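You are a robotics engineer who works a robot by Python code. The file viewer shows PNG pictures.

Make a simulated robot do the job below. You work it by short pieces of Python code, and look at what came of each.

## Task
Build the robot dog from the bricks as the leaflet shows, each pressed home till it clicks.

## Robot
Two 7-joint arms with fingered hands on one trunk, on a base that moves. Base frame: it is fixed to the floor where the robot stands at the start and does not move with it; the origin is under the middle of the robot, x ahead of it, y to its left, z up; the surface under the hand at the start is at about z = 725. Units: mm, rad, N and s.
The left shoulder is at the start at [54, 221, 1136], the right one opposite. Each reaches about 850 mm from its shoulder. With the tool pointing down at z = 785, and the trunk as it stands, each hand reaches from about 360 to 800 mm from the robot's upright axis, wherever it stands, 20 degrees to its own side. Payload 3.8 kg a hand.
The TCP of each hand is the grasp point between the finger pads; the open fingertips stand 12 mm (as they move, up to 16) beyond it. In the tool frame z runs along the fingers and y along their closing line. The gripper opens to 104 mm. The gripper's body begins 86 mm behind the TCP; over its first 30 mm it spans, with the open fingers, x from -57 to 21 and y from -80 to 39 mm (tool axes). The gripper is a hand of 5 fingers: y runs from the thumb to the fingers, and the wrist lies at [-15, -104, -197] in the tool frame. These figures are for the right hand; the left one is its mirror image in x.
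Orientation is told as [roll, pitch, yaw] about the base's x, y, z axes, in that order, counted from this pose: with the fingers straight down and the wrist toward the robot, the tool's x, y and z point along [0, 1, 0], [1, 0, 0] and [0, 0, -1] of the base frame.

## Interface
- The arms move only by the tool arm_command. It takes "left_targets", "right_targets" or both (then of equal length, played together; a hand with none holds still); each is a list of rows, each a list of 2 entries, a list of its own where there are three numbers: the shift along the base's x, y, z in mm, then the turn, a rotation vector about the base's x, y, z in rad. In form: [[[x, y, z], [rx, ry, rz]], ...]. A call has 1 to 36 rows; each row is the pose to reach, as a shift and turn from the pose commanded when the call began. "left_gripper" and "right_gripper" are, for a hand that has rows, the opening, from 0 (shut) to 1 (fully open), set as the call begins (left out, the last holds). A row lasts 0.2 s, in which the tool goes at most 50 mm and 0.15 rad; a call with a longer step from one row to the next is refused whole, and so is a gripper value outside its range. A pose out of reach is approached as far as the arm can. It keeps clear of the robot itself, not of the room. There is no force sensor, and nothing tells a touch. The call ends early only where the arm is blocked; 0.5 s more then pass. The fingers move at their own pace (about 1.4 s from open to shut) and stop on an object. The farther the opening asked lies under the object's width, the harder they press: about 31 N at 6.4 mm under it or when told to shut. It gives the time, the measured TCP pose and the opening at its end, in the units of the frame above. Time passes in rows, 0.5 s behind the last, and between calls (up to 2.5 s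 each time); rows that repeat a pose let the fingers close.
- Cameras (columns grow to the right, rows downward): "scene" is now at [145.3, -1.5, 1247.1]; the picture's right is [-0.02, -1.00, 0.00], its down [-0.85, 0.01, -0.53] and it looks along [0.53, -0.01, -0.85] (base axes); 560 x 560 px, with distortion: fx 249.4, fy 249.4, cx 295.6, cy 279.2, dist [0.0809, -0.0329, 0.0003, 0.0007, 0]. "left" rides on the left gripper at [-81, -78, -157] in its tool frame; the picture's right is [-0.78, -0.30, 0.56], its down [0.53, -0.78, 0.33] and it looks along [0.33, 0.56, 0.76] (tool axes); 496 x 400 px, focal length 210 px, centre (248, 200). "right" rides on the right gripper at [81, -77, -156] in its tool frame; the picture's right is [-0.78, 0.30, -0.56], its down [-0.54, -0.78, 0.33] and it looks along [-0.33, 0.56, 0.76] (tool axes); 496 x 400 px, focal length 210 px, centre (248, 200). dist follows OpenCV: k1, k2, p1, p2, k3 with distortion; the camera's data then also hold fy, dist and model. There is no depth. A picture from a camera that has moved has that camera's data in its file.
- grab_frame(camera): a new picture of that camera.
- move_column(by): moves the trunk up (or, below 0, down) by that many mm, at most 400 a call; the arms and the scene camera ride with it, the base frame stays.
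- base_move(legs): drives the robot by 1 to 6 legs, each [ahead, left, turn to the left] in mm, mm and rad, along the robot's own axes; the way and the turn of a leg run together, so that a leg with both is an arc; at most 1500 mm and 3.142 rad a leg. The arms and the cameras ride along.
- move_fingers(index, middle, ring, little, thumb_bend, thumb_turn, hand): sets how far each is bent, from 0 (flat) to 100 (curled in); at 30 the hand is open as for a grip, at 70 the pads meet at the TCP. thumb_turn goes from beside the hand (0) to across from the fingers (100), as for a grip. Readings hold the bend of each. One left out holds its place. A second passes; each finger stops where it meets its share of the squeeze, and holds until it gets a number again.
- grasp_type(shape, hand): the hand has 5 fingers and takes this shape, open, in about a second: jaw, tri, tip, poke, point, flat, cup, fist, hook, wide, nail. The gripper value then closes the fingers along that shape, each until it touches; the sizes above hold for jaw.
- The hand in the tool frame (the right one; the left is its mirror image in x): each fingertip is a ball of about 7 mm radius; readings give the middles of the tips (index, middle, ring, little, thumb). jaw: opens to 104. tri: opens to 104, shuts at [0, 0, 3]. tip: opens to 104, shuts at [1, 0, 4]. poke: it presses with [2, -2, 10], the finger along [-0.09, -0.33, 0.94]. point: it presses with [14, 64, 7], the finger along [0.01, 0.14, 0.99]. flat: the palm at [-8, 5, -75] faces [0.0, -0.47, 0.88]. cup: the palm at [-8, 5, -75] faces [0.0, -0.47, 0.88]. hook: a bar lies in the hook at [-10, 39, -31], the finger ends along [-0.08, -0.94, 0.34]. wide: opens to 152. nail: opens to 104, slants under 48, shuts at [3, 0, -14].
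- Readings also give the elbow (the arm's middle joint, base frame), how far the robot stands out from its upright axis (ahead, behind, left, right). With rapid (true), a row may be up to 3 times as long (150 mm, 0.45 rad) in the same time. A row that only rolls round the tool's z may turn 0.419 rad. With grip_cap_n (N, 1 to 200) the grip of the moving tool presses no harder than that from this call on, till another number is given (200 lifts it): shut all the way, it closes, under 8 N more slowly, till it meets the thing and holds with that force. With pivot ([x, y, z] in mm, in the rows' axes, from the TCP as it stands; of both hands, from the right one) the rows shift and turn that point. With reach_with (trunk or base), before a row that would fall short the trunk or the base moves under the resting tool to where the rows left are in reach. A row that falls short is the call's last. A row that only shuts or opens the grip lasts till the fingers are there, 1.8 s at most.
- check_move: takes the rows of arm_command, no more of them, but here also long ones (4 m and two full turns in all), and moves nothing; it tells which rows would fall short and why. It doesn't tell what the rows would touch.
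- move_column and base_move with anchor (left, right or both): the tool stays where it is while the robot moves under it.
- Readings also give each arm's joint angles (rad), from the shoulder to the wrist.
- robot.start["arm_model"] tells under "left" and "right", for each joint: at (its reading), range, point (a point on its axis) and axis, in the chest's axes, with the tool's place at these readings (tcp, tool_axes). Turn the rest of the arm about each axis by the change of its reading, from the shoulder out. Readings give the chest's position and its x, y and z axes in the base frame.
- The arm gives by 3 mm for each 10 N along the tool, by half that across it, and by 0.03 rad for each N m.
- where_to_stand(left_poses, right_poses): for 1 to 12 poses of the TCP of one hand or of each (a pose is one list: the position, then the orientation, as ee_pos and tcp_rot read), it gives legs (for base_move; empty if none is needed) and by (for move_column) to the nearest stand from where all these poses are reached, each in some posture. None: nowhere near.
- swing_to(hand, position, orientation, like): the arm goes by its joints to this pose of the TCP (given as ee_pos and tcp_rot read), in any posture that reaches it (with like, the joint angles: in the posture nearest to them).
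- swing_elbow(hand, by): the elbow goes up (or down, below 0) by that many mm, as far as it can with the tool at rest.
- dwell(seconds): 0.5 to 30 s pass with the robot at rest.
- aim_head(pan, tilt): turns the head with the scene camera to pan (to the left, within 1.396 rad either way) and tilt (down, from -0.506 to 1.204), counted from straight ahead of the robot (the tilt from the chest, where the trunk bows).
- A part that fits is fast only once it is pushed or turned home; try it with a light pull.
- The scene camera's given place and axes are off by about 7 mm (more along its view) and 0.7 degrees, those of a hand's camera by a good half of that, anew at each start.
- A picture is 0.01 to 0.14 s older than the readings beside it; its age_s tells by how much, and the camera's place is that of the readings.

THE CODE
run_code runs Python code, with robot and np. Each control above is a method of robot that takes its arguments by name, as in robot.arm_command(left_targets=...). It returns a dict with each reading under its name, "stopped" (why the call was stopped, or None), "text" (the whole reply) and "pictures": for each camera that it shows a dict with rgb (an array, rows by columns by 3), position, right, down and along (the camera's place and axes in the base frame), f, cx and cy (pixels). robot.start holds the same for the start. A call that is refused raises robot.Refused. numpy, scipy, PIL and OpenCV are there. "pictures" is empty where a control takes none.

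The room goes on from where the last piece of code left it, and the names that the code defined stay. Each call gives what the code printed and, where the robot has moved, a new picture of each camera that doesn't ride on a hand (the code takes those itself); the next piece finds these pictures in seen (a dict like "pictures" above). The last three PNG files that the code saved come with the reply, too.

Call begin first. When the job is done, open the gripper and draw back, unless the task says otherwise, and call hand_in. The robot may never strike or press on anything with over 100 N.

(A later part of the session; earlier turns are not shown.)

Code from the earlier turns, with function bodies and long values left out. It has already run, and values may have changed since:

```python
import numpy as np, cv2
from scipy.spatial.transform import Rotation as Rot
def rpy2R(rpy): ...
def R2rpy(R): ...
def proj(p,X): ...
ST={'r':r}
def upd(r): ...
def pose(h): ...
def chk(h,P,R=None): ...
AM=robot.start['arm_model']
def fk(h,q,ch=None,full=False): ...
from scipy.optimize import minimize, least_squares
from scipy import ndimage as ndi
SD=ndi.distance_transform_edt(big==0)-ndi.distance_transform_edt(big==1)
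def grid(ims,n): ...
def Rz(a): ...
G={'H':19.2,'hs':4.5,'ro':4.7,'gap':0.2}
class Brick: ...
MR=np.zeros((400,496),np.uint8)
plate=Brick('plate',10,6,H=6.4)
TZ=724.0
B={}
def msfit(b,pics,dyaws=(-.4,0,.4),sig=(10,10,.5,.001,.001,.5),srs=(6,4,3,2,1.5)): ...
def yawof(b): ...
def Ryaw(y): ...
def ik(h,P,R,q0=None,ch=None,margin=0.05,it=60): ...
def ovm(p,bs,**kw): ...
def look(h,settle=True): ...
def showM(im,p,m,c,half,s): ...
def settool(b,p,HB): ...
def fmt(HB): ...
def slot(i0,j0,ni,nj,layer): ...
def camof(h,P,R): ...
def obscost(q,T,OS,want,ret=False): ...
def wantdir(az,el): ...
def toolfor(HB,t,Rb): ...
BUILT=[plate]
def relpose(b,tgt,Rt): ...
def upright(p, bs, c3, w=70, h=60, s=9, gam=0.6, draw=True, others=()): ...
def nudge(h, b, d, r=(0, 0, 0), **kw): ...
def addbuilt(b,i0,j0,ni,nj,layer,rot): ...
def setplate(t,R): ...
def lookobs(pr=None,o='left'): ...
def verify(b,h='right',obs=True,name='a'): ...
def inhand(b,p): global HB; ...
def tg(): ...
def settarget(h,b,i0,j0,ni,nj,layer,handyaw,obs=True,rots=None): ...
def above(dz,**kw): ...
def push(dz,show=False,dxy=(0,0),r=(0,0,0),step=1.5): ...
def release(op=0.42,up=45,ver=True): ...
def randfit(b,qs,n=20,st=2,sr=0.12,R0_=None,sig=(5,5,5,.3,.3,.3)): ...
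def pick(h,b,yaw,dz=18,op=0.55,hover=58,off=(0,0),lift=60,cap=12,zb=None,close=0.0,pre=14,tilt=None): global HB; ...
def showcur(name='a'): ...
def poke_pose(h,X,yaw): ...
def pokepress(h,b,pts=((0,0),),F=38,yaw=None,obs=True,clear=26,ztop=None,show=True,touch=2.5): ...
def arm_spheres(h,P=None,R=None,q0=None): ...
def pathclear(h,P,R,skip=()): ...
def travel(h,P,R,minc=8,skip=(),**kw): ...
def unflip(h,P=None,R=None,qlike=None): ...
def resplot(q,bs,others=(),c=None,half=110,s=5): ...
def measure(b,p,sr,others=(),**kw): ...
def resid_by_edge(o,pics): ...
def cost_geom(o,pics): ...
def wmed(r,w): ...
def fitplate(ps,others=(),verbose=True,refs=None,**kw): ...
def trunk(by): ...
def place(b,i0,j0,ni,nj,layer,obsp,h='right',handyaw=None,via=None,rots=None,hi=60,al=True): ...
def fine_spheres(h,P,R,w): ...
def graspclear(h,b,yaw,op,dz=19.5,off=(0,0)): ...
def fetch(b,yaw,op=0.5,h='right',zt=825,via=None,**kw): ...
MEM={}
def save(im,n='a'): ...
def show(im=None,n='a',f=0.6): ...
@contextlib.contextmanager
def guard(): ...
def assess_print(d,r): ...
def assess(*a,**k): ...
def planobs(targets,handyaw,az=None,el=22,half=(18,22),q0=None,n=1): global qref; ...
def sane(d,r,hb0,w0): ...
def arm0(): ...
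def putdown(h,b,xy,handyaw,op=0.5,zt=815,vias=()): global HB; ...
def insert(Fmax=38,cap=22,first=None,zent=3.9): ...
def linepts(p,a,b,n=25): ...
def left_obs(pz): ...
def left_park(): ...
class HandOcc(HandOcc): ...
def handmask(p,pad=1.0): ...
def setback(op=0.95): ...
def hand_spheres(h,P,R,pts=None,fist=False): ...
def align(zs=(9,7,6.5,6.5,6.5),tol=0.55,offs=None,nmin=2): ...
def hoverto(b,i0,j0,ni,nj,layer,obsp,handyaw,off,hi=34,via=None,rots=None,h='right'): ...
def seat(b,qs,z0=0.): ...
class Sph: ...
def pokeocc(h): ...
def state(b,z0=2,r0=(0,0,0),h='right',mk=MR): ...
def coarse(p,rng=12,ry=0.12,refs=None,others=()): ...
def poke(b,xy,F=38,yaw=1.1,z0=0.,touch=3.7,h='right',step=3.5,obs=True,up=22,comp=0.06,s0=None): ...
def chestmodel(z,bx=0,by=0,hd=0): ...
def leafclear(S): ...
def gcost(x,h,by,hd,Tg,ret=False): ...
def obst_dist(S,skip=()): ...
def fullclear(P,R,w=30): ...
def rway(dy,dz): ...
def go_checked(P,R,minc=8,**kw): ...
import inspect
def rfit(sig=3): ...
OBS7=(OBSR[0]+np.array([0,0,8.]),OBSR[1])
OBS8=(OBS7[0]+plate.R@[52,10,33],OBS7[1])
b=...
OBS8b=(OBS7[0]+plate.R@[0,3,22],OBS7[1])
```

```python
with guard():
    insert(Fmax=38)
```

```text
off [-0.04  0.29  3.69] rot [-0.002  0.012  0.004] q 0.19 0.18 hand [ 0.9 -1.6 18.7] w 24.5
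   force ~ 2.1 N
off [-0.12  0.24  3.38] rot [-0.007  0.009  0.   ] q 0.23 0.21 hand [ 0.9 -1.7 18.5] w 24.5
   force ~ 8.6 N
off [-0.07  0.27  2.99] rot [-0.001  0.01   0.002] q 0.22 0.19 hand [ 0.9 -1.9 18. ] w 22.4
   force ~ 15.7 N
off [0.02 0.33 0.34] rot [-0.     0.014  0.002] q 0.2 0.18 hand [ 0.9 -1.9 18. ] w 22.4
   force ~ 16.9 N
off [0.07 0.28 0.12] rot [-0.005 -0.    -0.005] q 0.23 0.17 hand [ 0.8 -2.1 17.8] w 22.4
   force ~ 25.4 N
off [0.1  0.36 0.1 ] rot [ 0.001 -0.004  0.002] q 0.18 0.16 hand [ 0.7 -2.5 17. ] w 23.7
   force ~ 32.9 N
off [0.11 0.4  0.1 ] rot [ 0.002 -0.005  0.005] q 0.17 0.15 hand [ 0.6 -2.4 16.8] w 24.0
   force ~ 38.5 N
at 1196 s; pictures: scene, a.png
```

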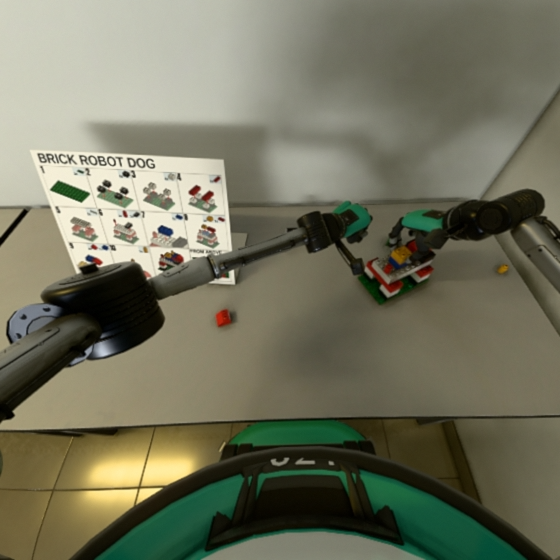

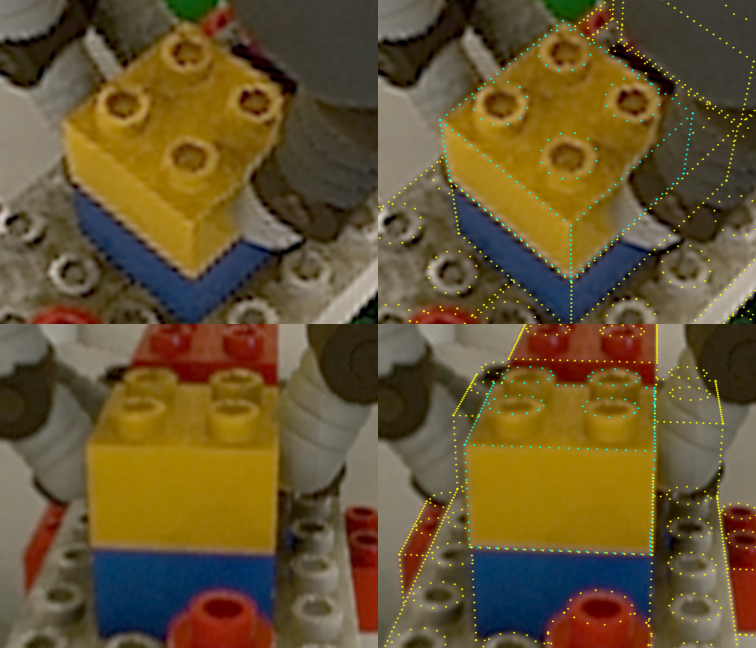

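```python
with guard():
    qs=release()
    left_park(); travel('left',[400,470,980],Ryaw(0))
    b=B['slope']; print(b.kind,b.t,yawof(b))
    yw=yawof(b)-np.pi/2
    q,e,pts=ik('right',np.r_[b.t[:2],TZ+14],Ryaw(yw),margin=.1); print(graspclear('right',b,yw,.5,dz=14),e,q.round(2))
    qa=np.array(ST['r']['right_joint angles'])
    for xy in ((470,-44),(420,-90),(370,-120),(500,-60),(380,-380),(350,-300)):
        out=[]
        for sgn in (1,-1):
            q=ik('right',np.r_[xy,TZ+14],Ryaw(0.3),q0=qa)[0]; last=None
            for y in np.arange(0.3,0.3+sgn*2.6,sgn*0.1):
                q,e,pts=ik('right',np.r_[xy,TZ+14],Ryaw(y),q0=q,margin=.12)
                q2,e2,_=ik('right',np.r_[xy,TZ+80],Ryaw(y),q0=q,margin=.12)
                if max(e,e2)>0.003: break
                last=(round(y,1),q.round(1).tolist())
            out.append(last)
        print(xy,out)
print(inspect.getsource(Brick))
```

```text
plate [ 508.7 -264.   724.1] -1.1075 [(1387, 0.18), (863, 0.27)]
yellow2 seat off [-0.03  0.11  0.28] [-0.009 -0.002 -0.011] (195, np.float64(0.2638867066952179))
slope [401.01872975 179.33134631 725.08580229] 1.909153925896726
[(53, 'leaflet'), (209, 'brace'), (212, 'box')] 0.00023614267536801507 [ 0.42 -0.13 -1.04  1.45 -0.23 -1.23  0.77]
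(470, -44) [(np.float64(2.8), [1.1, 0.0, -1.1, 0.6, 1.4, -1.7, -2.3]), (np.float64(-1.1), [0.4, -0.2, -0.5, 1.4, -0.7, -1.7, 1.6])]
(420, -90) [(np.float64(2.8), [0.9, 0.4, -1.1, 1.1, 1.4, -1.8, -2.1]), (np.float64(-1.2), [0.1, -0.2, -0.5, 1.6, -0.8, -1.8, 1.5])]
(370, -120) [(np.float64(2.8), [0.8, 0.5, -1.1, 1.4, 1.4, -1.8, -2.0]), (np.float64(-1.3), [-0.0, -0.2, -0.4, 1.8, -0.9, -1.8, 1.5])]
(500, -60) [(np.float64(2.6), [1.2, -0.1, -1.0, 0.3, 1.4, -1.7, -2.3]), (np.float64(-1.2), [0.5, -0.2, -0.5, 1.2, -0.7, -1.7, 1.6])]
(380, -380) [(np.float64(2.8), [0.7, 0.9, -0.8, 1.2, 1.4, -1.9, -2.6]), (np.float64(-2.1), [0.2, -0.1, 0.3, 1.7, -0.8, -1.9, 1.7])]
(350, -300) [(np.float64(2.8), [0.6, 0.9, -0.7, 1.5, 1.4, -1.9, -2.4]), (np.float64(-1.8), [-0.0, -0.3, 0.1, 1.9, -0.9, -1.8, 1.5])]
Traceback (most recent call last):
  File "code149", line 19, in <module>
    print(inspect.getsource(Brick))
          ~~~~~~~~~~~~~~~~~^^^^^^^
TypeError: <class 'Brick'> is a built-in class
at 1207 s; pictures: scene, a.png
```

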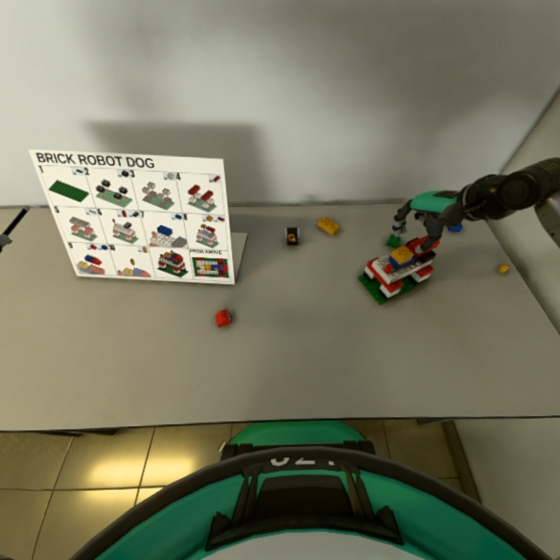

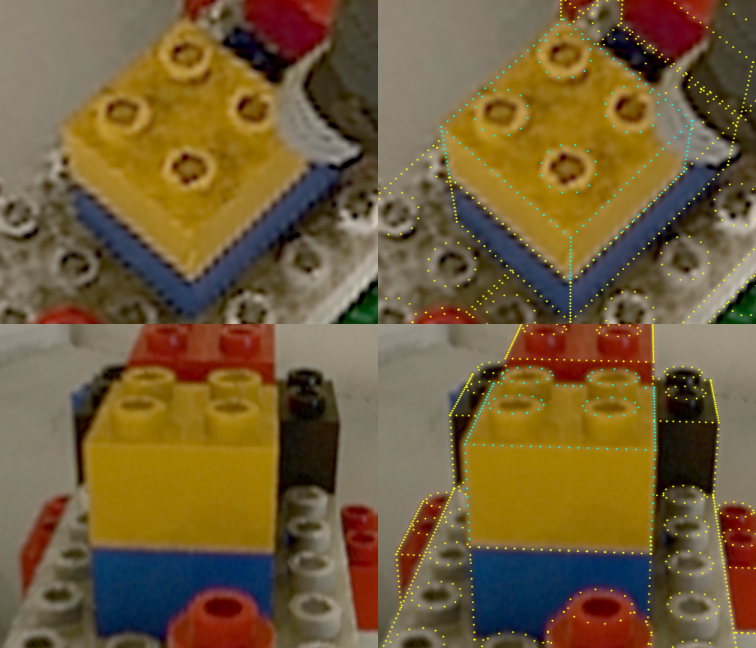

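```python
with guard():
    P,R=pose('right'); travel('right',[P[0],P[1],910],R,minc=0)
    travel('right',[420,-20,890],Ryaw(yw),grip=0.5)
    travel('right',[b.t[0],b.t[1],830],Ryaw(yw))
    travel('right',[b.t[0],b.t[1]-10,790],Ryaw(yw),skip=['slope'])
    p=look('right'); b.t[2]=TZ; b.R=Rz(yawof(b)); msfit(b,[p],dyaws=(-.15,0,.15),sig=(6,6,.3,.001,.001,.2))
    save(grid([ovm(p,[b],half=45,s=7,draw=False),ovm(p,[b],half=45,s=7)],2))
print([k for k in dir(b) if not k.startswith('__')])
```

```text
slope 1 [400.4 179.8 724.1] 1.903 score 122 123 0.14
['H', 'M', 'R', 'W', '_H', 'edgepts', 'kind', 'name', 'nx', 'ny', 'occl', 'planes', 'q', 'sd', 'segs', 'studs', 't']
at 1213 s; pictures: scene, a.png
```

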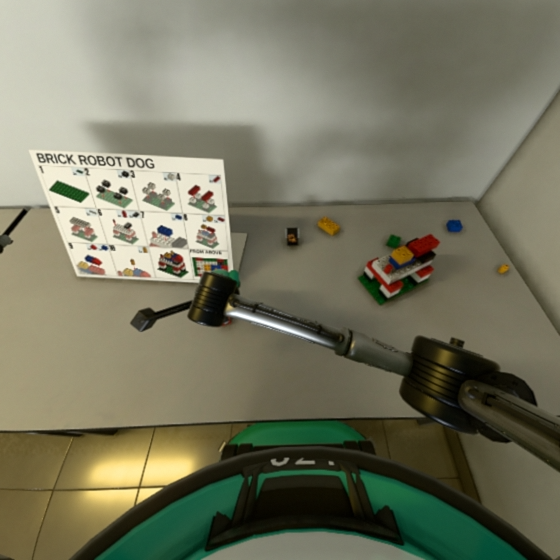

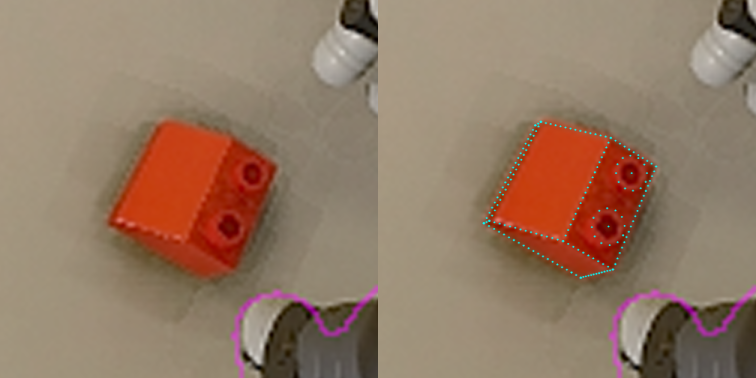

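```python
with guard():
    print(b.planes().round(2))
    pick('right',b,yawof(b)-np.pi/2,dz=14.5,op=0.5,off=(-4.2,0),lift=70)
```

```text
[[ 1.    0.    0.   15.62]
 [-1.    0.    0.   15.62]
 [ 0.    1.    0.   15.62]
 [ 0.   -1.    0.   15.62]
 [ 0.    0.    1.   19.2 ]
 [ 0.    0.   -1.    0.  ]
 [ 0.7   0.    0.72 13.76]]
hover fit [400.6 180.3 724. ] 1.9 (120, np.float64(0.1401527952022698))
before ('t', [3.81, -0.24, 13.77], 'rpy', [0.001, 0.006, 1.574])
closed 23.2 [[9.0, 17.1, 4.9], [-9.0, 18.9, 3.8], [0.7, -23.7, 3.3]]
held ('t', [3.67, -2.27, 13.7], 'rpy', [-0.01, 0.025, 1.638]) (97, np.float64(0.2593151898860402)) 23.2
at 1222 s; pictures: scene, a.png
```

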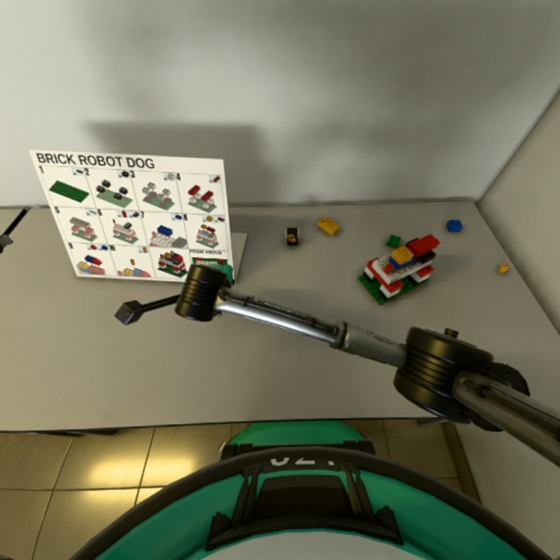

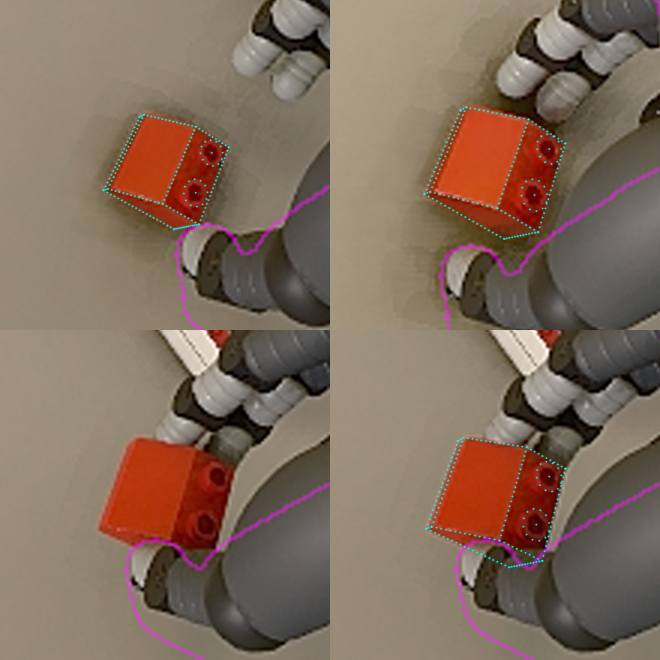

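```python
with guard():
    putdown('right',b,(395,-60),-0.9,op=0.5,vias=(([400,0],0.1),))
    print(b.t,yawof(b),ST['r']['right_joint angles'])
    print(graspclear('right',b,yawof(b)+np.pi/2,.5,dz=14,off=(4.2,0)))
```

```text
right at [395.3, -63.9, 747.3] [0.027, 0.017, -0.902] err [-1.9 -0.5  2.3] [-0.006 -0.001  0.002] w 22.9
held ('t', [3.89, -2.42, 13.65], 'rpy', [0.009, 0.019, 1.639]) (98, np.float64(0.3061428018837937)) 22.9
slope [395.23 -59.81 724.03] [-0.    -0.     0.733] sd [0.15 0.19 0.2 ] [0.001 0.001 0.012] n,med 109 0.15
[395.22929875 -59.80702315 724.02700561] 0.7331997477976324 [0.22, 0.098, -0.778, 1.904, -0.531, -1.922, 1.489]
[(73, 'rround'), (77, 'yellow2'), (85, 'white8a')]
at 1233 s; pictures: scene, a.png
```

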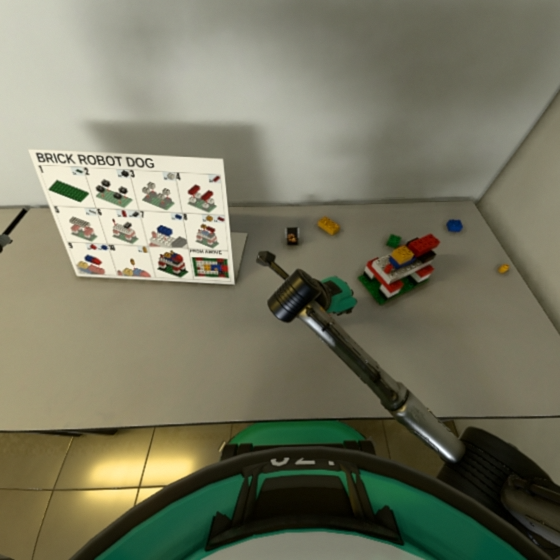

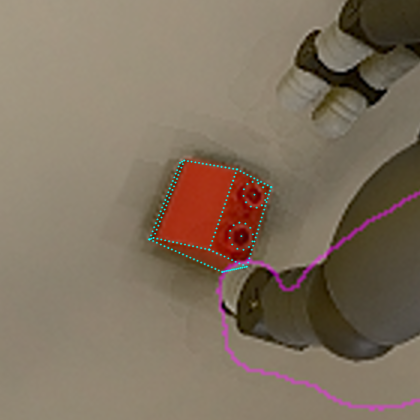

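```python
with guard():
    P,R=pose('right'); travel('right',[P[0],P[1],830],R,minc=0)
    for y in (0.2,1.3,yawof(b)+np.pi/2):
        travel('right',[b.t[0],b.t[1],830],Ryaw(y))
    print(ST['r']['right_joint angles'])
    pick('right',b,yawof(b)+np.pi/2,dz=14.0,op=0.5,off=(4.8,0),lift=70)
```

```text
[0.796, 0.497, -0.855, 1.613, 1.471, -1.691, -1.438]
hover fit [396.4 -59.4 724. ] 0.741 (112, np.float64(0.19753892378645077))
before ('t', [-4.83, 0.47, 14.82], 'rpy', [0.003, 0.008, -1.573])
closed 24.3 [[9.2, 19.5, 4.5], [-9.4, 18.0, 4.1], [1.1, -23.2, 3.2]]
held ('t', [-4.94, -0.49, 14.73], 'rpy', [0.007, -0.014, -1.594]) (100, np.float64(0.24792222699091987)) 25.0
at 1251 s; pictures: scene, a.png
```

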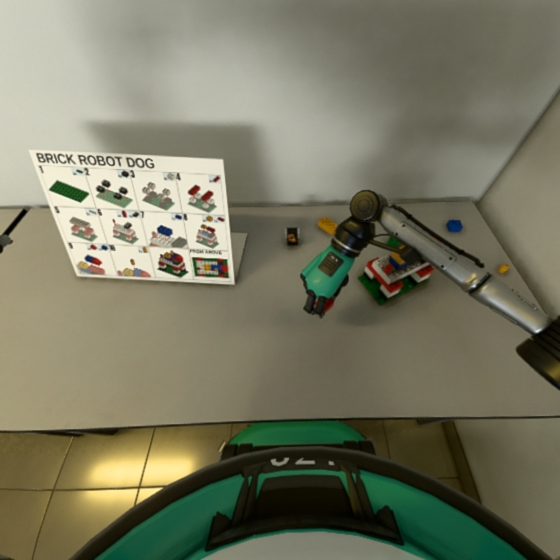

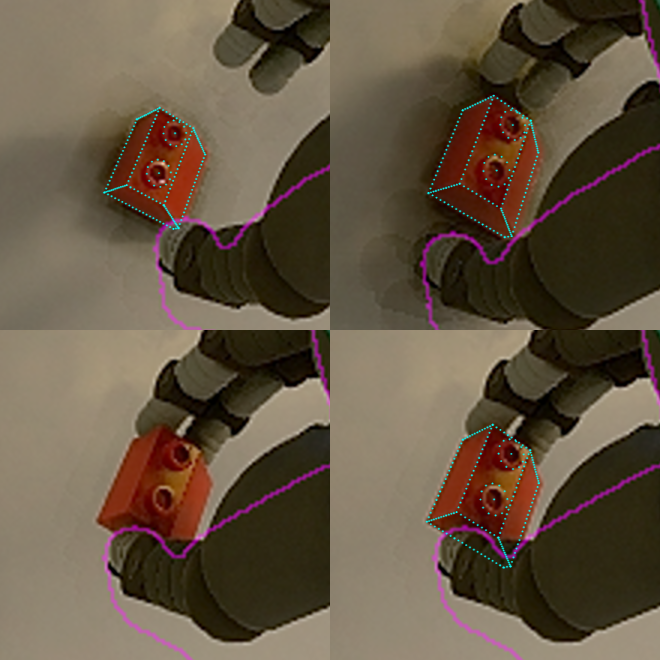

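```python
OBS9=(OBS8[0]+plate.R@[12,0,20],OBS8[1])
with guard():
    P,R=pose('right'); travel('right',[P[0],P[1],900],R,skip=['slope'],minc=0)
    travel('right',[430,-130,905],Ryaw(1.3),skip=['slope'])
    travel('left',[420,340,950],Ryaw(0))
    place(b,8,2,2,2,6,OBS9,rots=[0],hi=50)
```

```text
seat tool pose [ 535.6 -316.8  860.5] [0.014 0.007 0.486]
coarse (array([17.04,  1.  ,  0.  , -0.  ]), 47)
plate [ 509.9 -264.2  724.1] -1.1048 [(1434, 0.13)]
held ('t', [-5.02, -0.55, 14.6], 'rpy', [0.034, -0.011, -1.583]) (93, np.float64(0.28901033513798163)) 25.4
off [ 0.79  0.35 16.57] rot [-0.013  0.014 -0.003] q 0.27 0.16 hand [-4.2 -1.5 13.2] w 25.4
off [-0.16  0.35  9.45] rot [-0.011  0.014 -0.005] q 0.23 0.15 hand [-4.1 -1.6 13.3] w 25.4
off [-0.02 -0.11  6.99] rot [ 0.005 -0.014 -0.038] q 0.22 0.16 hand [-4.2 -1.5 13.4] w 25.0
off [0.57 0.58 6.06] rot [ 0.006 -0.007  0.006] q 0.26 0.16 hand [-4.6 -1.3 13.5] w 25.2
off [ 0.16 -0.51  6.62] rot [-0.006 -0.001  0.008] q 0.26 0.14 hand [-4.6 -1.4 13.4] w 25.2
at 1270 s; pictures: scene, a.png
```

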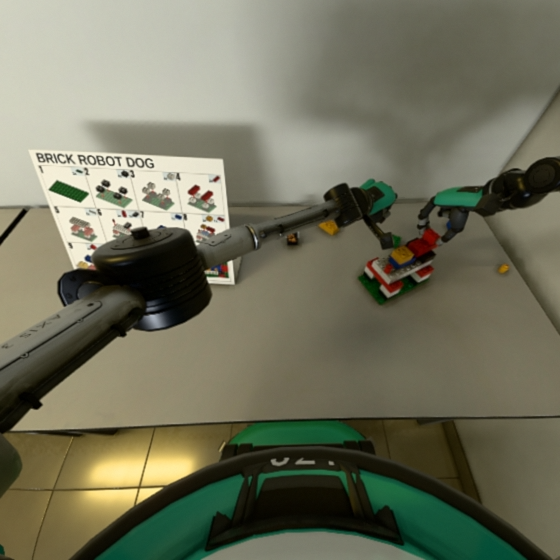

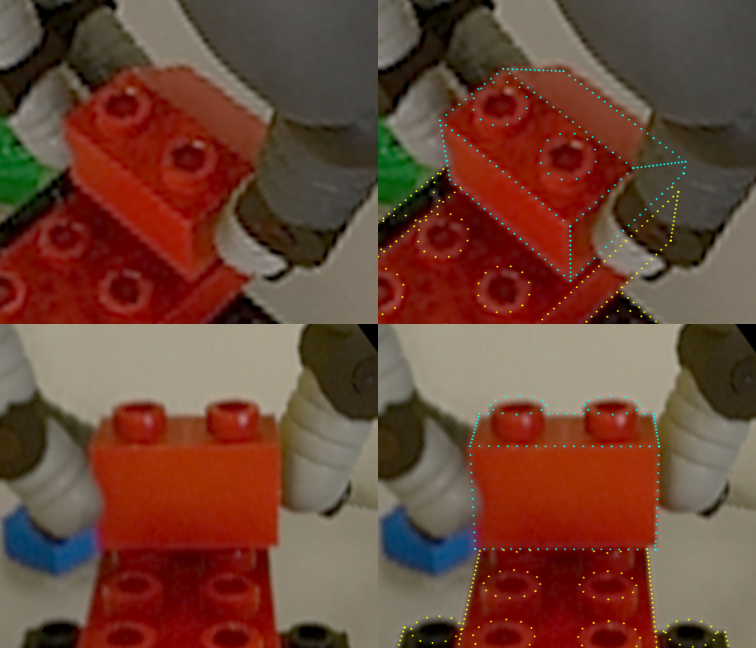

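```python
with guard():
    insert(Fmax=33)
```

```text
off [0.12 0.46 3.72] rot [ 0.002 -0.015  0.019] q 0.26 0.14 hand [-4.8 -1.1 13. ] w 25.4
   force ~ 2.3 N
off [0.13 0.55 3.37] rot [ 0.009 -0.027  0.021] q 0.29 0.16 hand [-4.8 -1.4 12.5] w 26.0
   force ~ 7.6 N
off [0.27 0.38 2.71] rot [-0.01  -0.053  0.017] q 0.32 0.14 hand [-5.3 -1.5 12.1] w 24.5
   force ~ 14.1 N
off [0.37 0.37 1.19] rot [-0.005 -0.064  0.019] q 0.32 0.15 hand [-5.4 -1.4 12. ] w 24.5
   force ~ 18.7 N
off [1.21 0.49 0.23] rot [ 0.015 -0.052  0.019] q 0.38 0.15 hand [-6.  -1.4 12. ] w 24.5
   force ~ 25.5 N
off [1.11 0.49 0.21] rot [ 0.015 -0.044  0.023] q 0.38 0.15 hand [-5.9 -1.5 11.7] w 24.6
   force ~ 33.0 N
at 1277 s; pictures: scene, a.png
```

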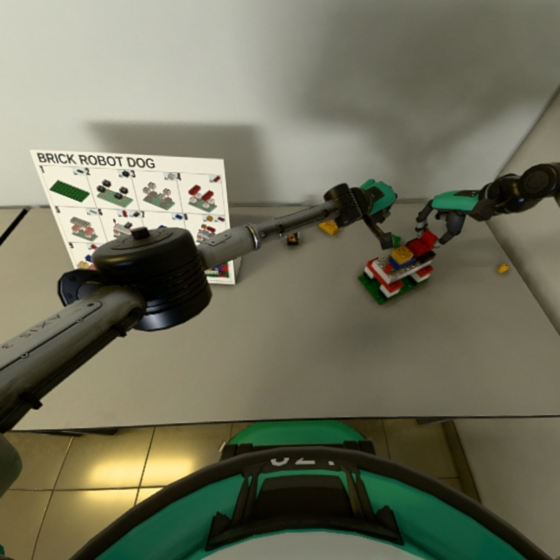

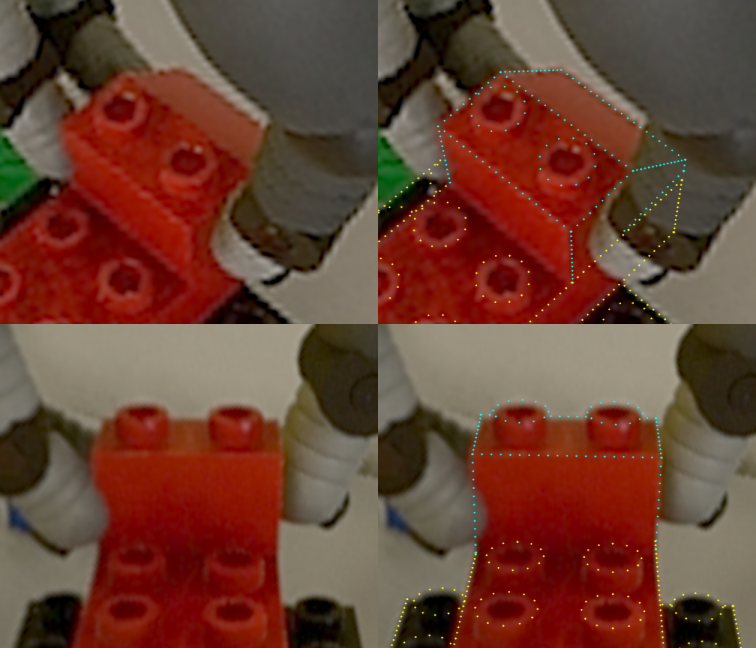

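```python
with guard():
    qs=release()
    for z0 in (0,1.0): print(seat(b,qs,z0))
```

```text
plate [ 509.2 -264.1  724.1] -1.109 [(1371, 0.14), (647, 0.29)]
slope seat off [ 0.4   0.32 -0.  ] [ 0.002 -0.016  0.011] (122, np.float64(0.22004604124740473))
(array([0.32, 0.23, 0.02]), array([ 0.   , -0.014,  0.007]))
(array([0.32, 0.23, 0.03]), array([ 0.   , -0.014,  0.007]))
at 1282 s; pictures: scene, a.png
```

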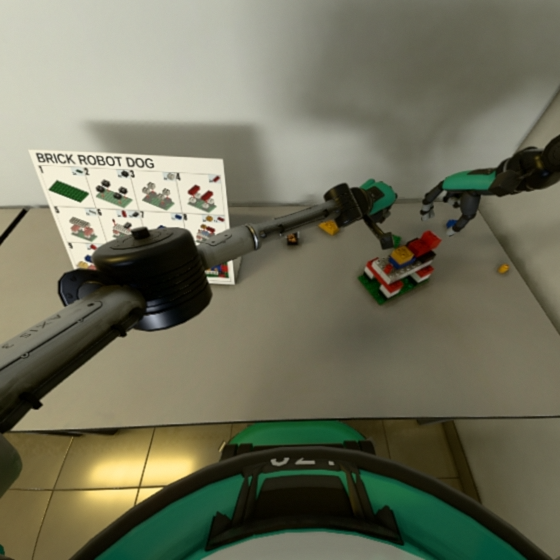

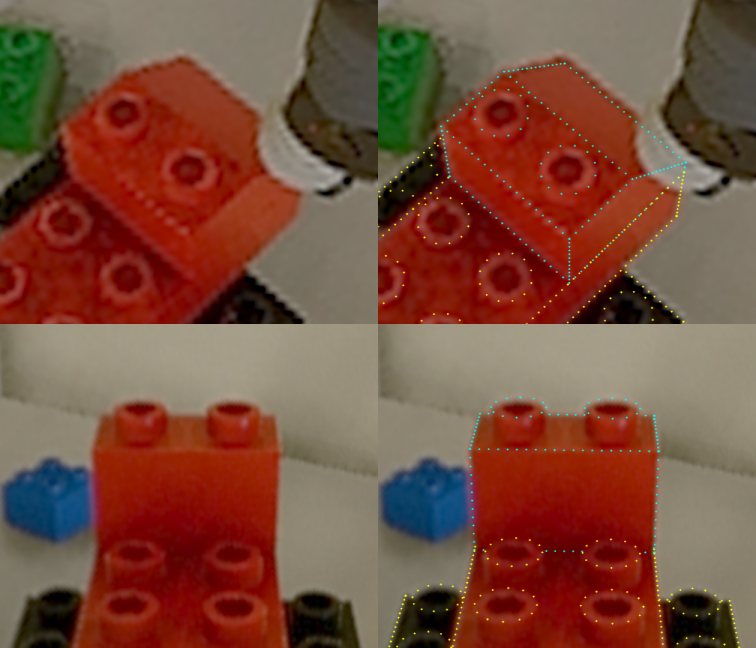

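```python
print(MR.shape,MR.dtype,MR.mean(),SD.shape)
```

```text
(400, 496) uint8 0.19237903225806452 (1200, 1296)
at 1282 s; pictures: none, as the robot has not moved
```

```python
def _sdmap(M):
    free=np.zeros((1200,1296),bool); free[400:800,400:896]=(M==0) if M.mean()<.5 else (M>0)
    return ndi.distance_transform_edt(free)-ndi.distance_transform_edt(~free)
print(MR[300,400],MR[50,50])
SDR=_sdmap(cv2.dilate(MR,np.ones((15,15),np.uint8)))
def viewcost(h,q,T,want,qr_,ret=False,minc=30,other=None):
    P,R,pts,_=fk(h,q,full=True); c=camof(h,P,R); uv=proj(c,T)
    if (uv<-5000).any(): return 1e3
    sd=ndi.map_coordinates(SDR if h=='right' else SD,[np.clip(uv[:,1]+400,0,1199),np.clip(uv[:,0]+400,0,1295)],order=1)
    S=hand_spheres(h,P,R,pts,ST['r'][h+'_shape']=='fist'); od=obst_dist(S); cl=np.array([d for d,n in od])
    tb=np.where(S[:,0]+S[:,3]>170,S[:,2]-S[:,3]-725,100)
    sgn=1 if h=='left' else -1
    body=np.maximum(S[:-1,0]-S[:-1,3]-150,sgn*S[:-1,1]-S[:-1,3]-170)
    oc=(np.linalg.norm(S[:,None,:3]-other[None,:,:3],axis=2)-S[:,None,3]-other[None,:,3]).min(1) if other is not None else np.array([100.])
    d=c['position']-T[0]; dist=np.linalg.norm(d)
    pen=(np.maximum(0,12-sd)**2).sum()*0.002+sum((np.maximum(0,m-v)**2).sum()*0.01 for m,v in((minc,cl),(40,tb),(0,body),(40,oc)))
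    if ret: return dict(P=P.round().tolist(),rpy=R2rpy(R).round(2).tolist(),dist=round(dist),az=round(np.degrees(np.arctan2(d[1],d[0]))),el=round(np.degrees(np.arcsin(d[2]/dist))),cl=(round(od[0][0]),od[0][1]),tb=round(tb.min()),oc=round(oc.min()),sd=round(sd.min()),uv=uv[0].round().tolist(),q=q.round(2).tolist())
    return pen+np.log(dist)*1.0+12*(1-d@want/dist)+0.05*((q-qr_)**2).sum()
def planview(h,T,az,el,n=3,other=None,q0=None,minc=30):
    q0=np.array(ST['r'][h+'_joint angles'] if q0 is None else q0); best=None; rg=AM[h]['range']
    for k in range(n):
        o=minimize(lambda q:viewcost(h,q,T,wantdir(az,el),q0,other=other,minc=minc),q0+np.random.randn(7)*.3*(k>0),method='SLSQP',bounds=[(a_+.2,b_-.2) for a_,b_ in rg],options={'maxiter':80})
        if best is None or o.fun<best.fun: best=o
    print(round(best.fun,2),viewcost(h,best.x,T,wantdir(az,el),q0,True,other=other,minc=minc)); return fk(h,best.x)
t=slot(6,2,4,2,6); T=np.array([t+plate.R@[12,-16,0]]+[t+plate.R@[x,-16,z] for x in(-34,34) for z in(-30,25)])
import time; t0=time.time()
VS1=planview('right',T,np.degrees(yawof(plate))-90,8,n=4); print(time.time()-t0)
```

```text
1 0
4.67 {'P': [626.0, -256.0, 909.0], 'rpy': [-1.46, 0.16, 1.63], 'dist': 72, 'az': -154, 'el': 10, 'cl': (29, 'slope'), 'tb': 99, 'oc': 100, 'sd': 11, 'uv': [159.0, 196.0], 'q': [0.28, 0.67, -0.18, 1.58, 1.81, -0.6, -2.78]}
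3.4667136669158936
at 1282 s; pictures: none, as the robot has not moved
```

```python
R0v=Ryaw(0.47)@Rot.from_rotvec([-0.6,0,0]).as_matrix()
print(R0v[:,2])
if R0v[0,2]<0: R0v=Ryaw(0.47)@Rot.from_rotvec([0.6,0,0]).as_matrix()
P0v=plate.t+plate.R@[140,10,85]
q0v,e,_=ik('right',P0v,R0v); print(q0v.round(2),e)
oth=arm_spheres('left')[0]
VS1=planview('right',T,np.degrees(yawof(plate))-90,15,n=1,q0=q0v,other=oth)
print(plate.R.T@(VS1[0]-plate.t))
```

```text
[ 0.50341732  0.25571883 -0.82533561]
[ 0.23  0.72 -0.02  1.27  1.91 -0.67 -1.33] 0.00031500222837464606
4.41 {'P': [642.0, -350.0, 797.0], 'rpy': [0.11, -0.77, 0.4], 'dist': 80, 'az': -153, 'el': 14, 'cl': (29, 'slope'), 'tb': 40, 'oc': 101, 'sd': 11, 'uv': [185.0, 174.0], 'q': [0.51, 0.5, -0.01, 0.87, 2.03, -0.8, -1.64]}
[135.79078508  81.25949999  72.7846505 ]
at 1282 s; pictures: none, as the robot has not moved
```

```python
with guard():
    P,R=pose('right'); travel('right',P+[0,0,20],R,minc=0,grip=0.3)
    pre=VS1[0]+plate.R@[25,-45,0]
    travel('right',[pre[0],pre[1],900],rpy2R([0.05,-0.4,0.43]))
    travel('right',pre+[0,0,25],VS1[1],minc=15)
    travel('right',VS1[0]+plate.R@[5,-10,0],VS1[1],minc=15,step=15)
    pr=look('right'); q=fitplate([pr],refs=[o for o in BUILT if o is not b])[0]
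    print(seat(b,[q]),seat(B['red4'],[q]),ST['r']['stands out'])
    c3=slot(6,2,4,2,6)+plate.R@[4,-16,-5]
    save(grid([upright(q,[b]+[o for o in BUILT if o is not b],c3,w=90,h=60,s=11,draw=d_) for d_ in (False,True)],1))
    show(pr['rgb'],'b',2)
```

```text
plate [ 508.2 -263.6  724.1] -1.1038 [(675, 0.25)]
(array([ 0.21, -0.71,  0.23]), array([ 0.013, -0.002, -0.011])) (array([ 0.13, -0.39,  0.16]), array([-0.011, -0.006, -0.004])) [674.0, 316.0, 296.0, 527.0]
at 1287 s; pictures: scene, b.png, a.png
```

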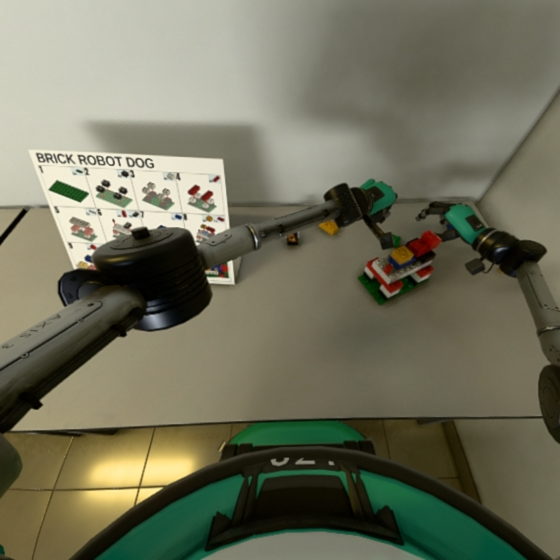

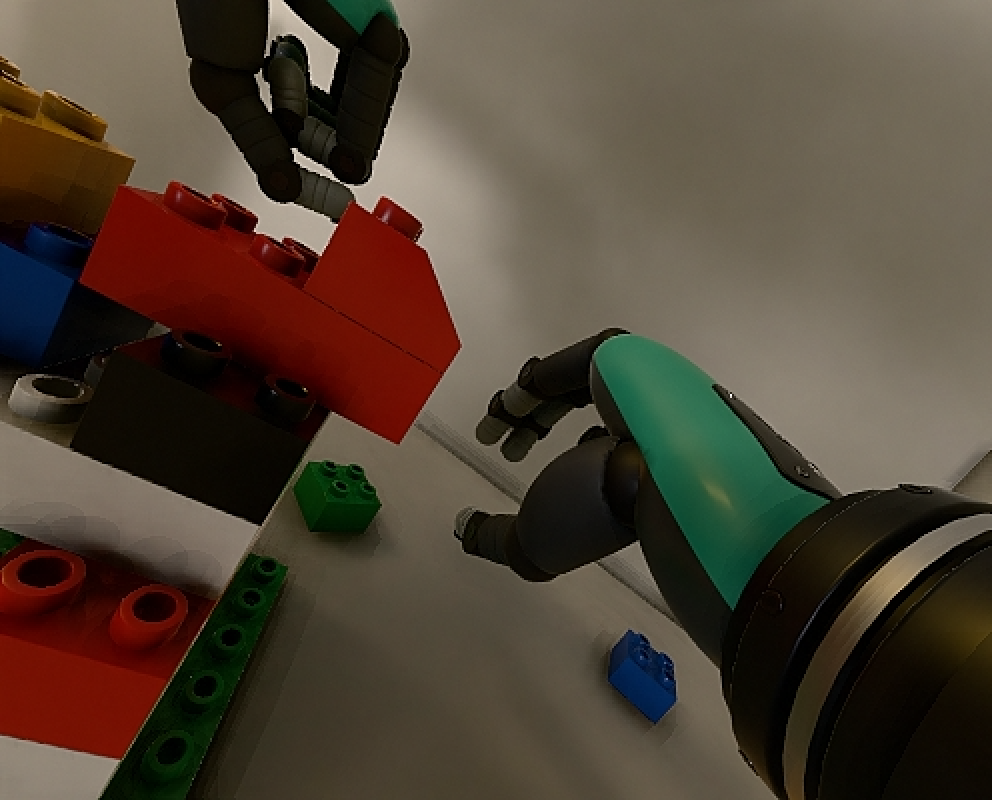

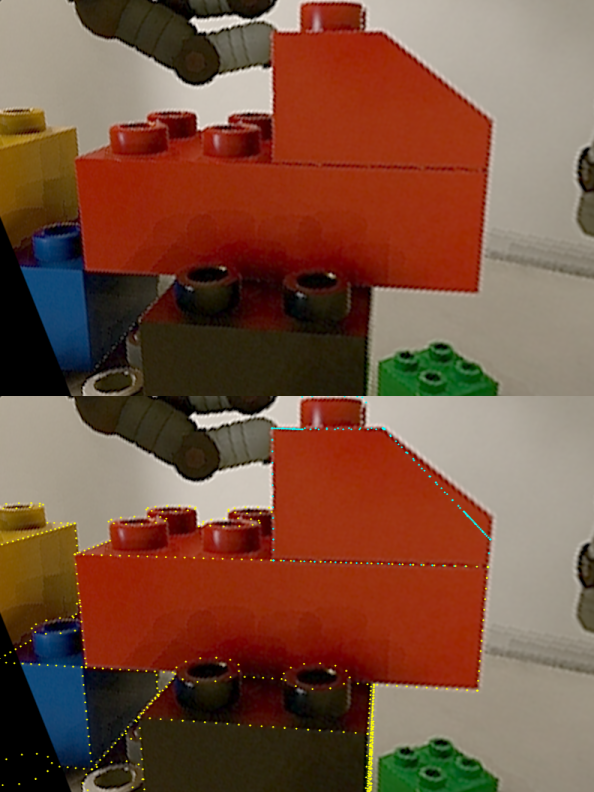

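```python
print(G)
with guard():
    travel('right',pre+[0,0,25],VS1[1],minc=15)
    travel('right',[pre[0],pre[1],900],rpy2R([0.05,-0.4,0.43]))
    travel('right',[580,-440,900],Ryaw(0),grip=0.5)
    left_park(); travel('left',[420,340,1020],Ryaw(0))
    b=B['blue2']
    print(robot.where_to_stand(right_poses=[[b.t[0],b.t[1],z,0,0,yawof(b)] for z in (TZ+18,TZ+80,TZ+140)])['text'])
    print(ST['r']['right_joint angles'],ST['r']['chest position'])
```

```text
{'H': 19.2, 'hs': 4.5, 'ro': 4.7, 'gap': 0.75}
legs: [[0.0, -150.0, 0.0]]
by: -200.0
[0.668, 1.03, -0.391, 1.459, 1.026, -1.094, 0.105] [0.1, 4.4, 1184.5]
at 1297 s; pictures: scene, a.png
```

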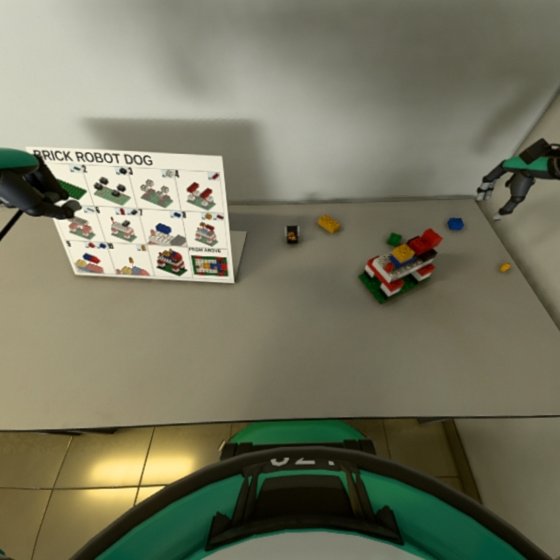

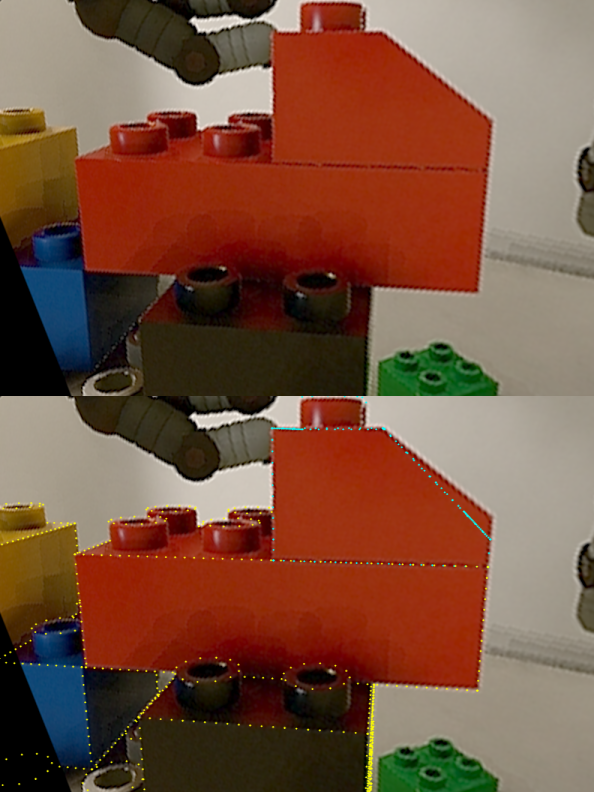

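```python
G['lip']=7.2
with guard():
    r=upd(robot.move_column(by=-110,anchor='right')); print(r['stopped'],r['chest position'],r['right_ee_pos'],r['left_ee_pos'],r['right_joint angles'],r['stands out'])
    for z in (TZ+18,TZ+80,TZ+140):
        q,e,pts=ik('right',np.r_[b.t[:2],z],Ryaw(yawof(b))); print(q.round(2),round(e,3),pts[3].round(),chk('right',np.r_[b.t[:2],z],Ryaw(yawof(b)))[:60])
    print(graspclear('right',b,yawof(b),0.5))
```

```text
None [41.1, 3.8, 1070.1] [580.1, -439.1, 902.9] [420.4, 340.4, 911.9] [0.86, 1.187, -0.262, 1.656, 1.157, -1.328, 0.176] [647.0, 316.0, 568.0, 557.0]
[ 1.15  0.74 -0.49  0.83  0.87 -0.98 -0.07] 0.001 [ 272. -404.  941.] every row is in reach
right fingertips at the last pose, as 
[ 1.21  0.78 -0.48  0.92  0.86 -1.11 -0.03] 0.0 [ 272. -414.  959.] every row is in reach
right fingertips at the last pose, as 
[ 1.32  0.8  -0.49  0.95  0.86 -1.23 -0.02] 0.0 [ 279. -417.  981.] every row is in reach
right fingertips at the last pose, as 
[(69, 'slope'), (78, 'red4'), (87, 'backwall')]
at 1299 s; pictures: scene, a.png
```

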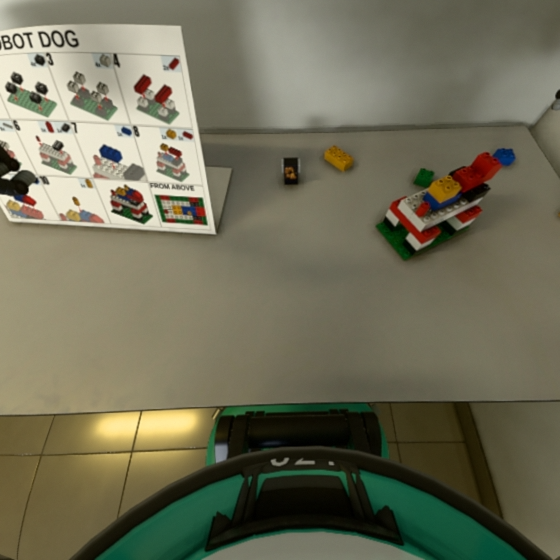

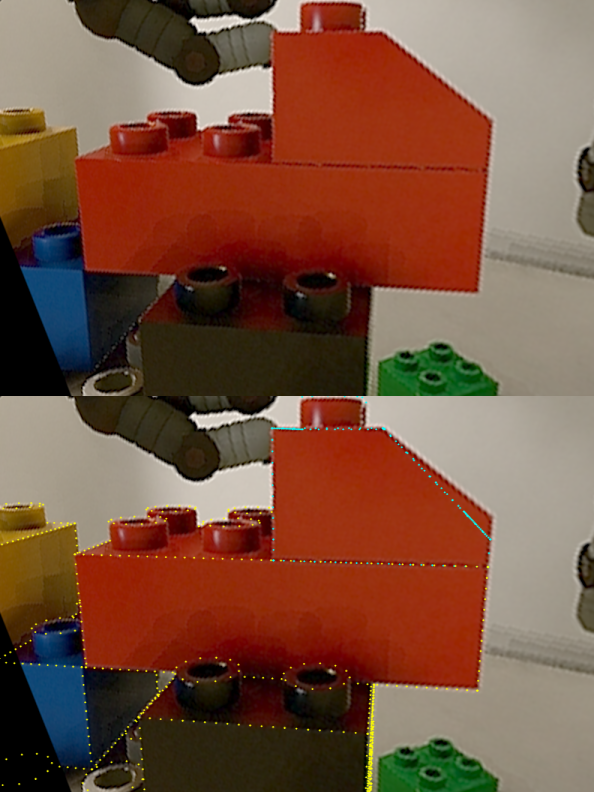

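```python
with guard():
    travel('right',[b.t[0],b.t[1],880],Ryaw(yawof(b)),grip=0.5)
    travel('right',[b.t[0],b.t[1],800],Ryaw(yawof(b)))
    p=look('right'); b.t[2]=TZ; msfit(b,[p],dyaws=(0,),sig=(6,6,.3,.001,.001,.2))
    pick('right',b,yawof(b),dz=18,op=0.5,off=(-1.0,0),lift=80)
    travel('right',[b.t[0]-20,b.t[1]+10,910],Ryaw(-0.1),skip=['blue2'])
    travel('right',[590,-440,925],Ryaw(0.0),skip=['blue2'])
    r=upd(robot.move_column(by=110,anchor='right')); print(r['stopped'],r['chest position'],r['right_ee_pos'],r['left_ee_pos'],r['right_joint angles'],r['stands out'],r['right_width'])
```

```text
blue2 1 [ 694.3 -492.8  724.1] -0.133 score 124 116 0.19
hover fit [ 695.3 -490.6  724. ] -0.125 (115, np.float64(0.16965490194677538))
before ('t', [1.77, -0.0, 17.36], 'rpy', [0.001, -0.001, -0.003])
closed 25.6 [[8.3, 17.8, 3.5], [-9.6, 19.0, 4.4], [1.0, -22.1, 2.5]]
held ('t', [1.55, -0.71, 17.34], 'rpy', [-0.016, -0.001, 0.037]) (87, np.float64(0.10239765390616548)) 25.6
None [-1.6, 4.4, 1188.1] [588.2, -439.2, 921.9] [418.9, 339.6, 1020.5] [0.74, 1.005, -0.412, 1.422, 1.018, -1.138, 0.089] [647.0, 316.0, 581.0, 528.0] 25.6
at 1316 s; pictures: scene, a.png
```

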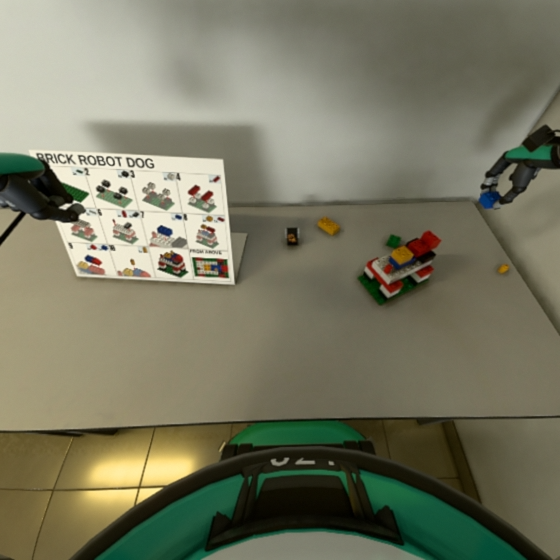

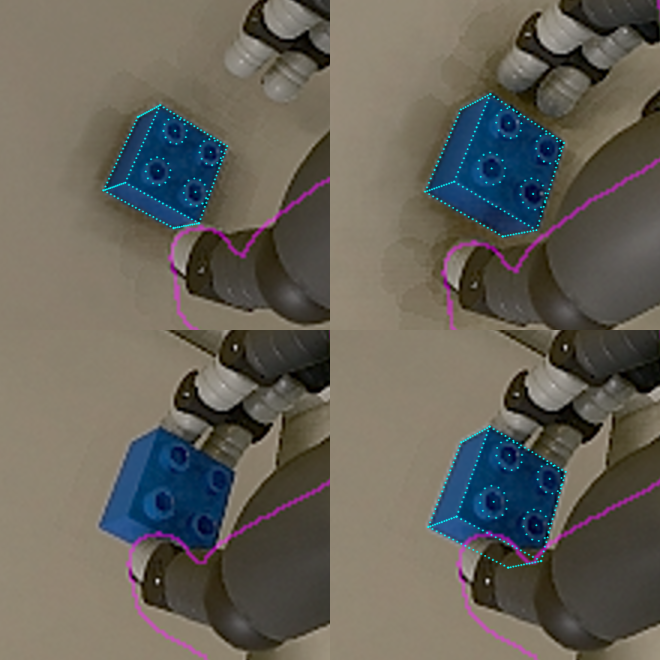

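```python
OBS9b=(OBS8[0]+plate.R@[-10,0,20],OBS8[1])
with guard():
    travel('left',[420,340,950],Ryaw(0))
    hoverto(b,6,2,2,2,6,OBS9b,yawof(plate)+np.pi/2,(-3.5,0),hi=34)
    align(zs=(27,16,8,7,6.5,6.5,6.5,6.5),offs=[(-3.5,0),(-3,0),(-2.5,0),(-1.0,0),(-0.2,0)],nmin=5)
```

```text
seat tool pose [ 524.1 -293.6  863. ] [0.016 0.001 0.43 ]
plate [ 508.6 -264.9  724.1] -1.108 [(1411, 0.14)]
held ('t', [1.5, -0.61, 17.34], 'rpy', [-0.016, 0.004, 0.036]) (85, np.float64(0.15553609562785986)) 25.6
left at [583.0, -121.3, 867.6] [0.24, -0.397, -0.961] err [ 1.3 -2.8  1.3] [ 0.006 -0.006 -0.002] w 0.0
off [-2.99 -1.76 34.98] rot [0.004 0.02  0.012] q 0.16 0.15 hand [ 2.  -1.2 16.6] w 23.9
off [-3.78  0.33 26.52] rot [ 0.01   0.001 -0.018] q 0.14 0.15 hand [ 2.  -0.8 16.8] w 24.3
off [-3.14  0.29 15.64] rot [-0.01   0.001  0.001] q 0.19 0.14 hand [ 1.9 -1.  16.7] w 24.3
off [-2.16 -0.46  8.37] rot [-0.    -0.003  0.   ] q 0.2 0.13 hand [ 1.9 -1.  16.7] w 24.3
off [-1.63 -0.01  7.06] rot [-0.003 -0.002 -0.002] q 0.19 0.12 hand [ 1.9 -1.  16.6] w 24.3
off [-0.59 -0.1   6.34] rot [ 0.002  0.006 -0.   ] q 0.19 0.13 hand [ 1.8 -1.  16.8] w 24.3
at 1332 s; pictures: scene, a.png
```

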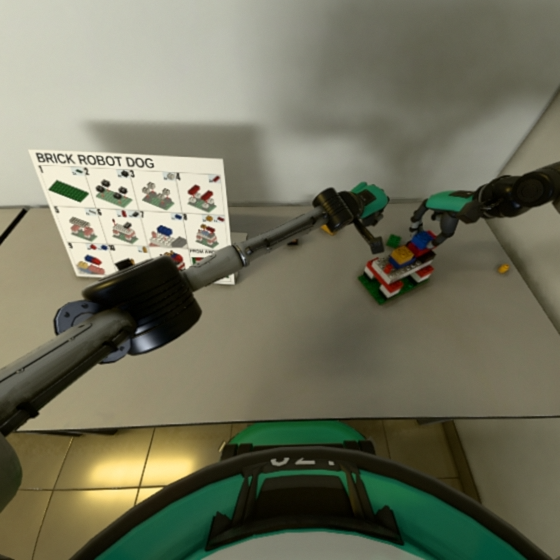

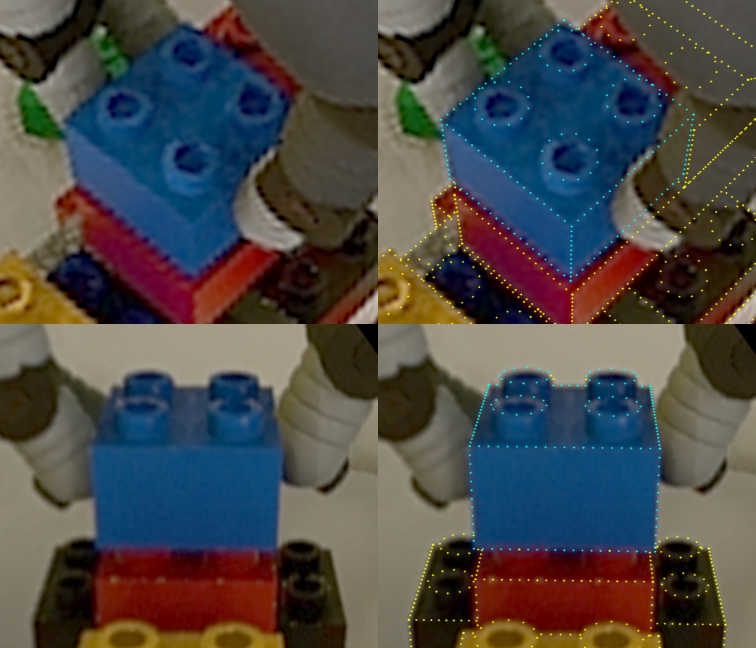

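```python
with guard():
    insert(Fmax=34)
```

```text
off [-0.16  0.07  3.78] rot [0.009 0.019 0.021] q 0.19 0.14 hand [ 1.4 -1.2 16.5] w 24.5
   force ~ 2.6 N
off [-0.11  0.15  3.19] rot [0.015 0.017 0.009] q 0.16 0.16 hand [ 1.7 -1.5 16.2] w 24.4
   force ~ 7.9 N
off [-0.12  0.2   2.89] rot [0.002 0.018 0.007] q 0.18 0.15 hand [ 1.8 -1.3 15.9] w 22.6
   force ~ 15.8 N
off [-0.22  0.13  2.25] rot [0.002 0.029 0.01 ] q 0.19 0.13 hand [ 1.9 -1.6 15.2] w 22.7
   force ~ 21.4 N
off [-0.1   0.09  0.07] rot [0.004 0.009 0.006] q 0.21 0.14 hand [ 1.6 -1.4 15.4] w 22.7
   force ~ 24.9 N
off [-0.1   0.07  0.01] rot [0.001 0.01  0.008] q 0.22 0.14 hand [ 1.6 -1.7 15.2] w 22.8
   force ~ 33.9 N
at 1340 s; pictures: scene, a.png
```

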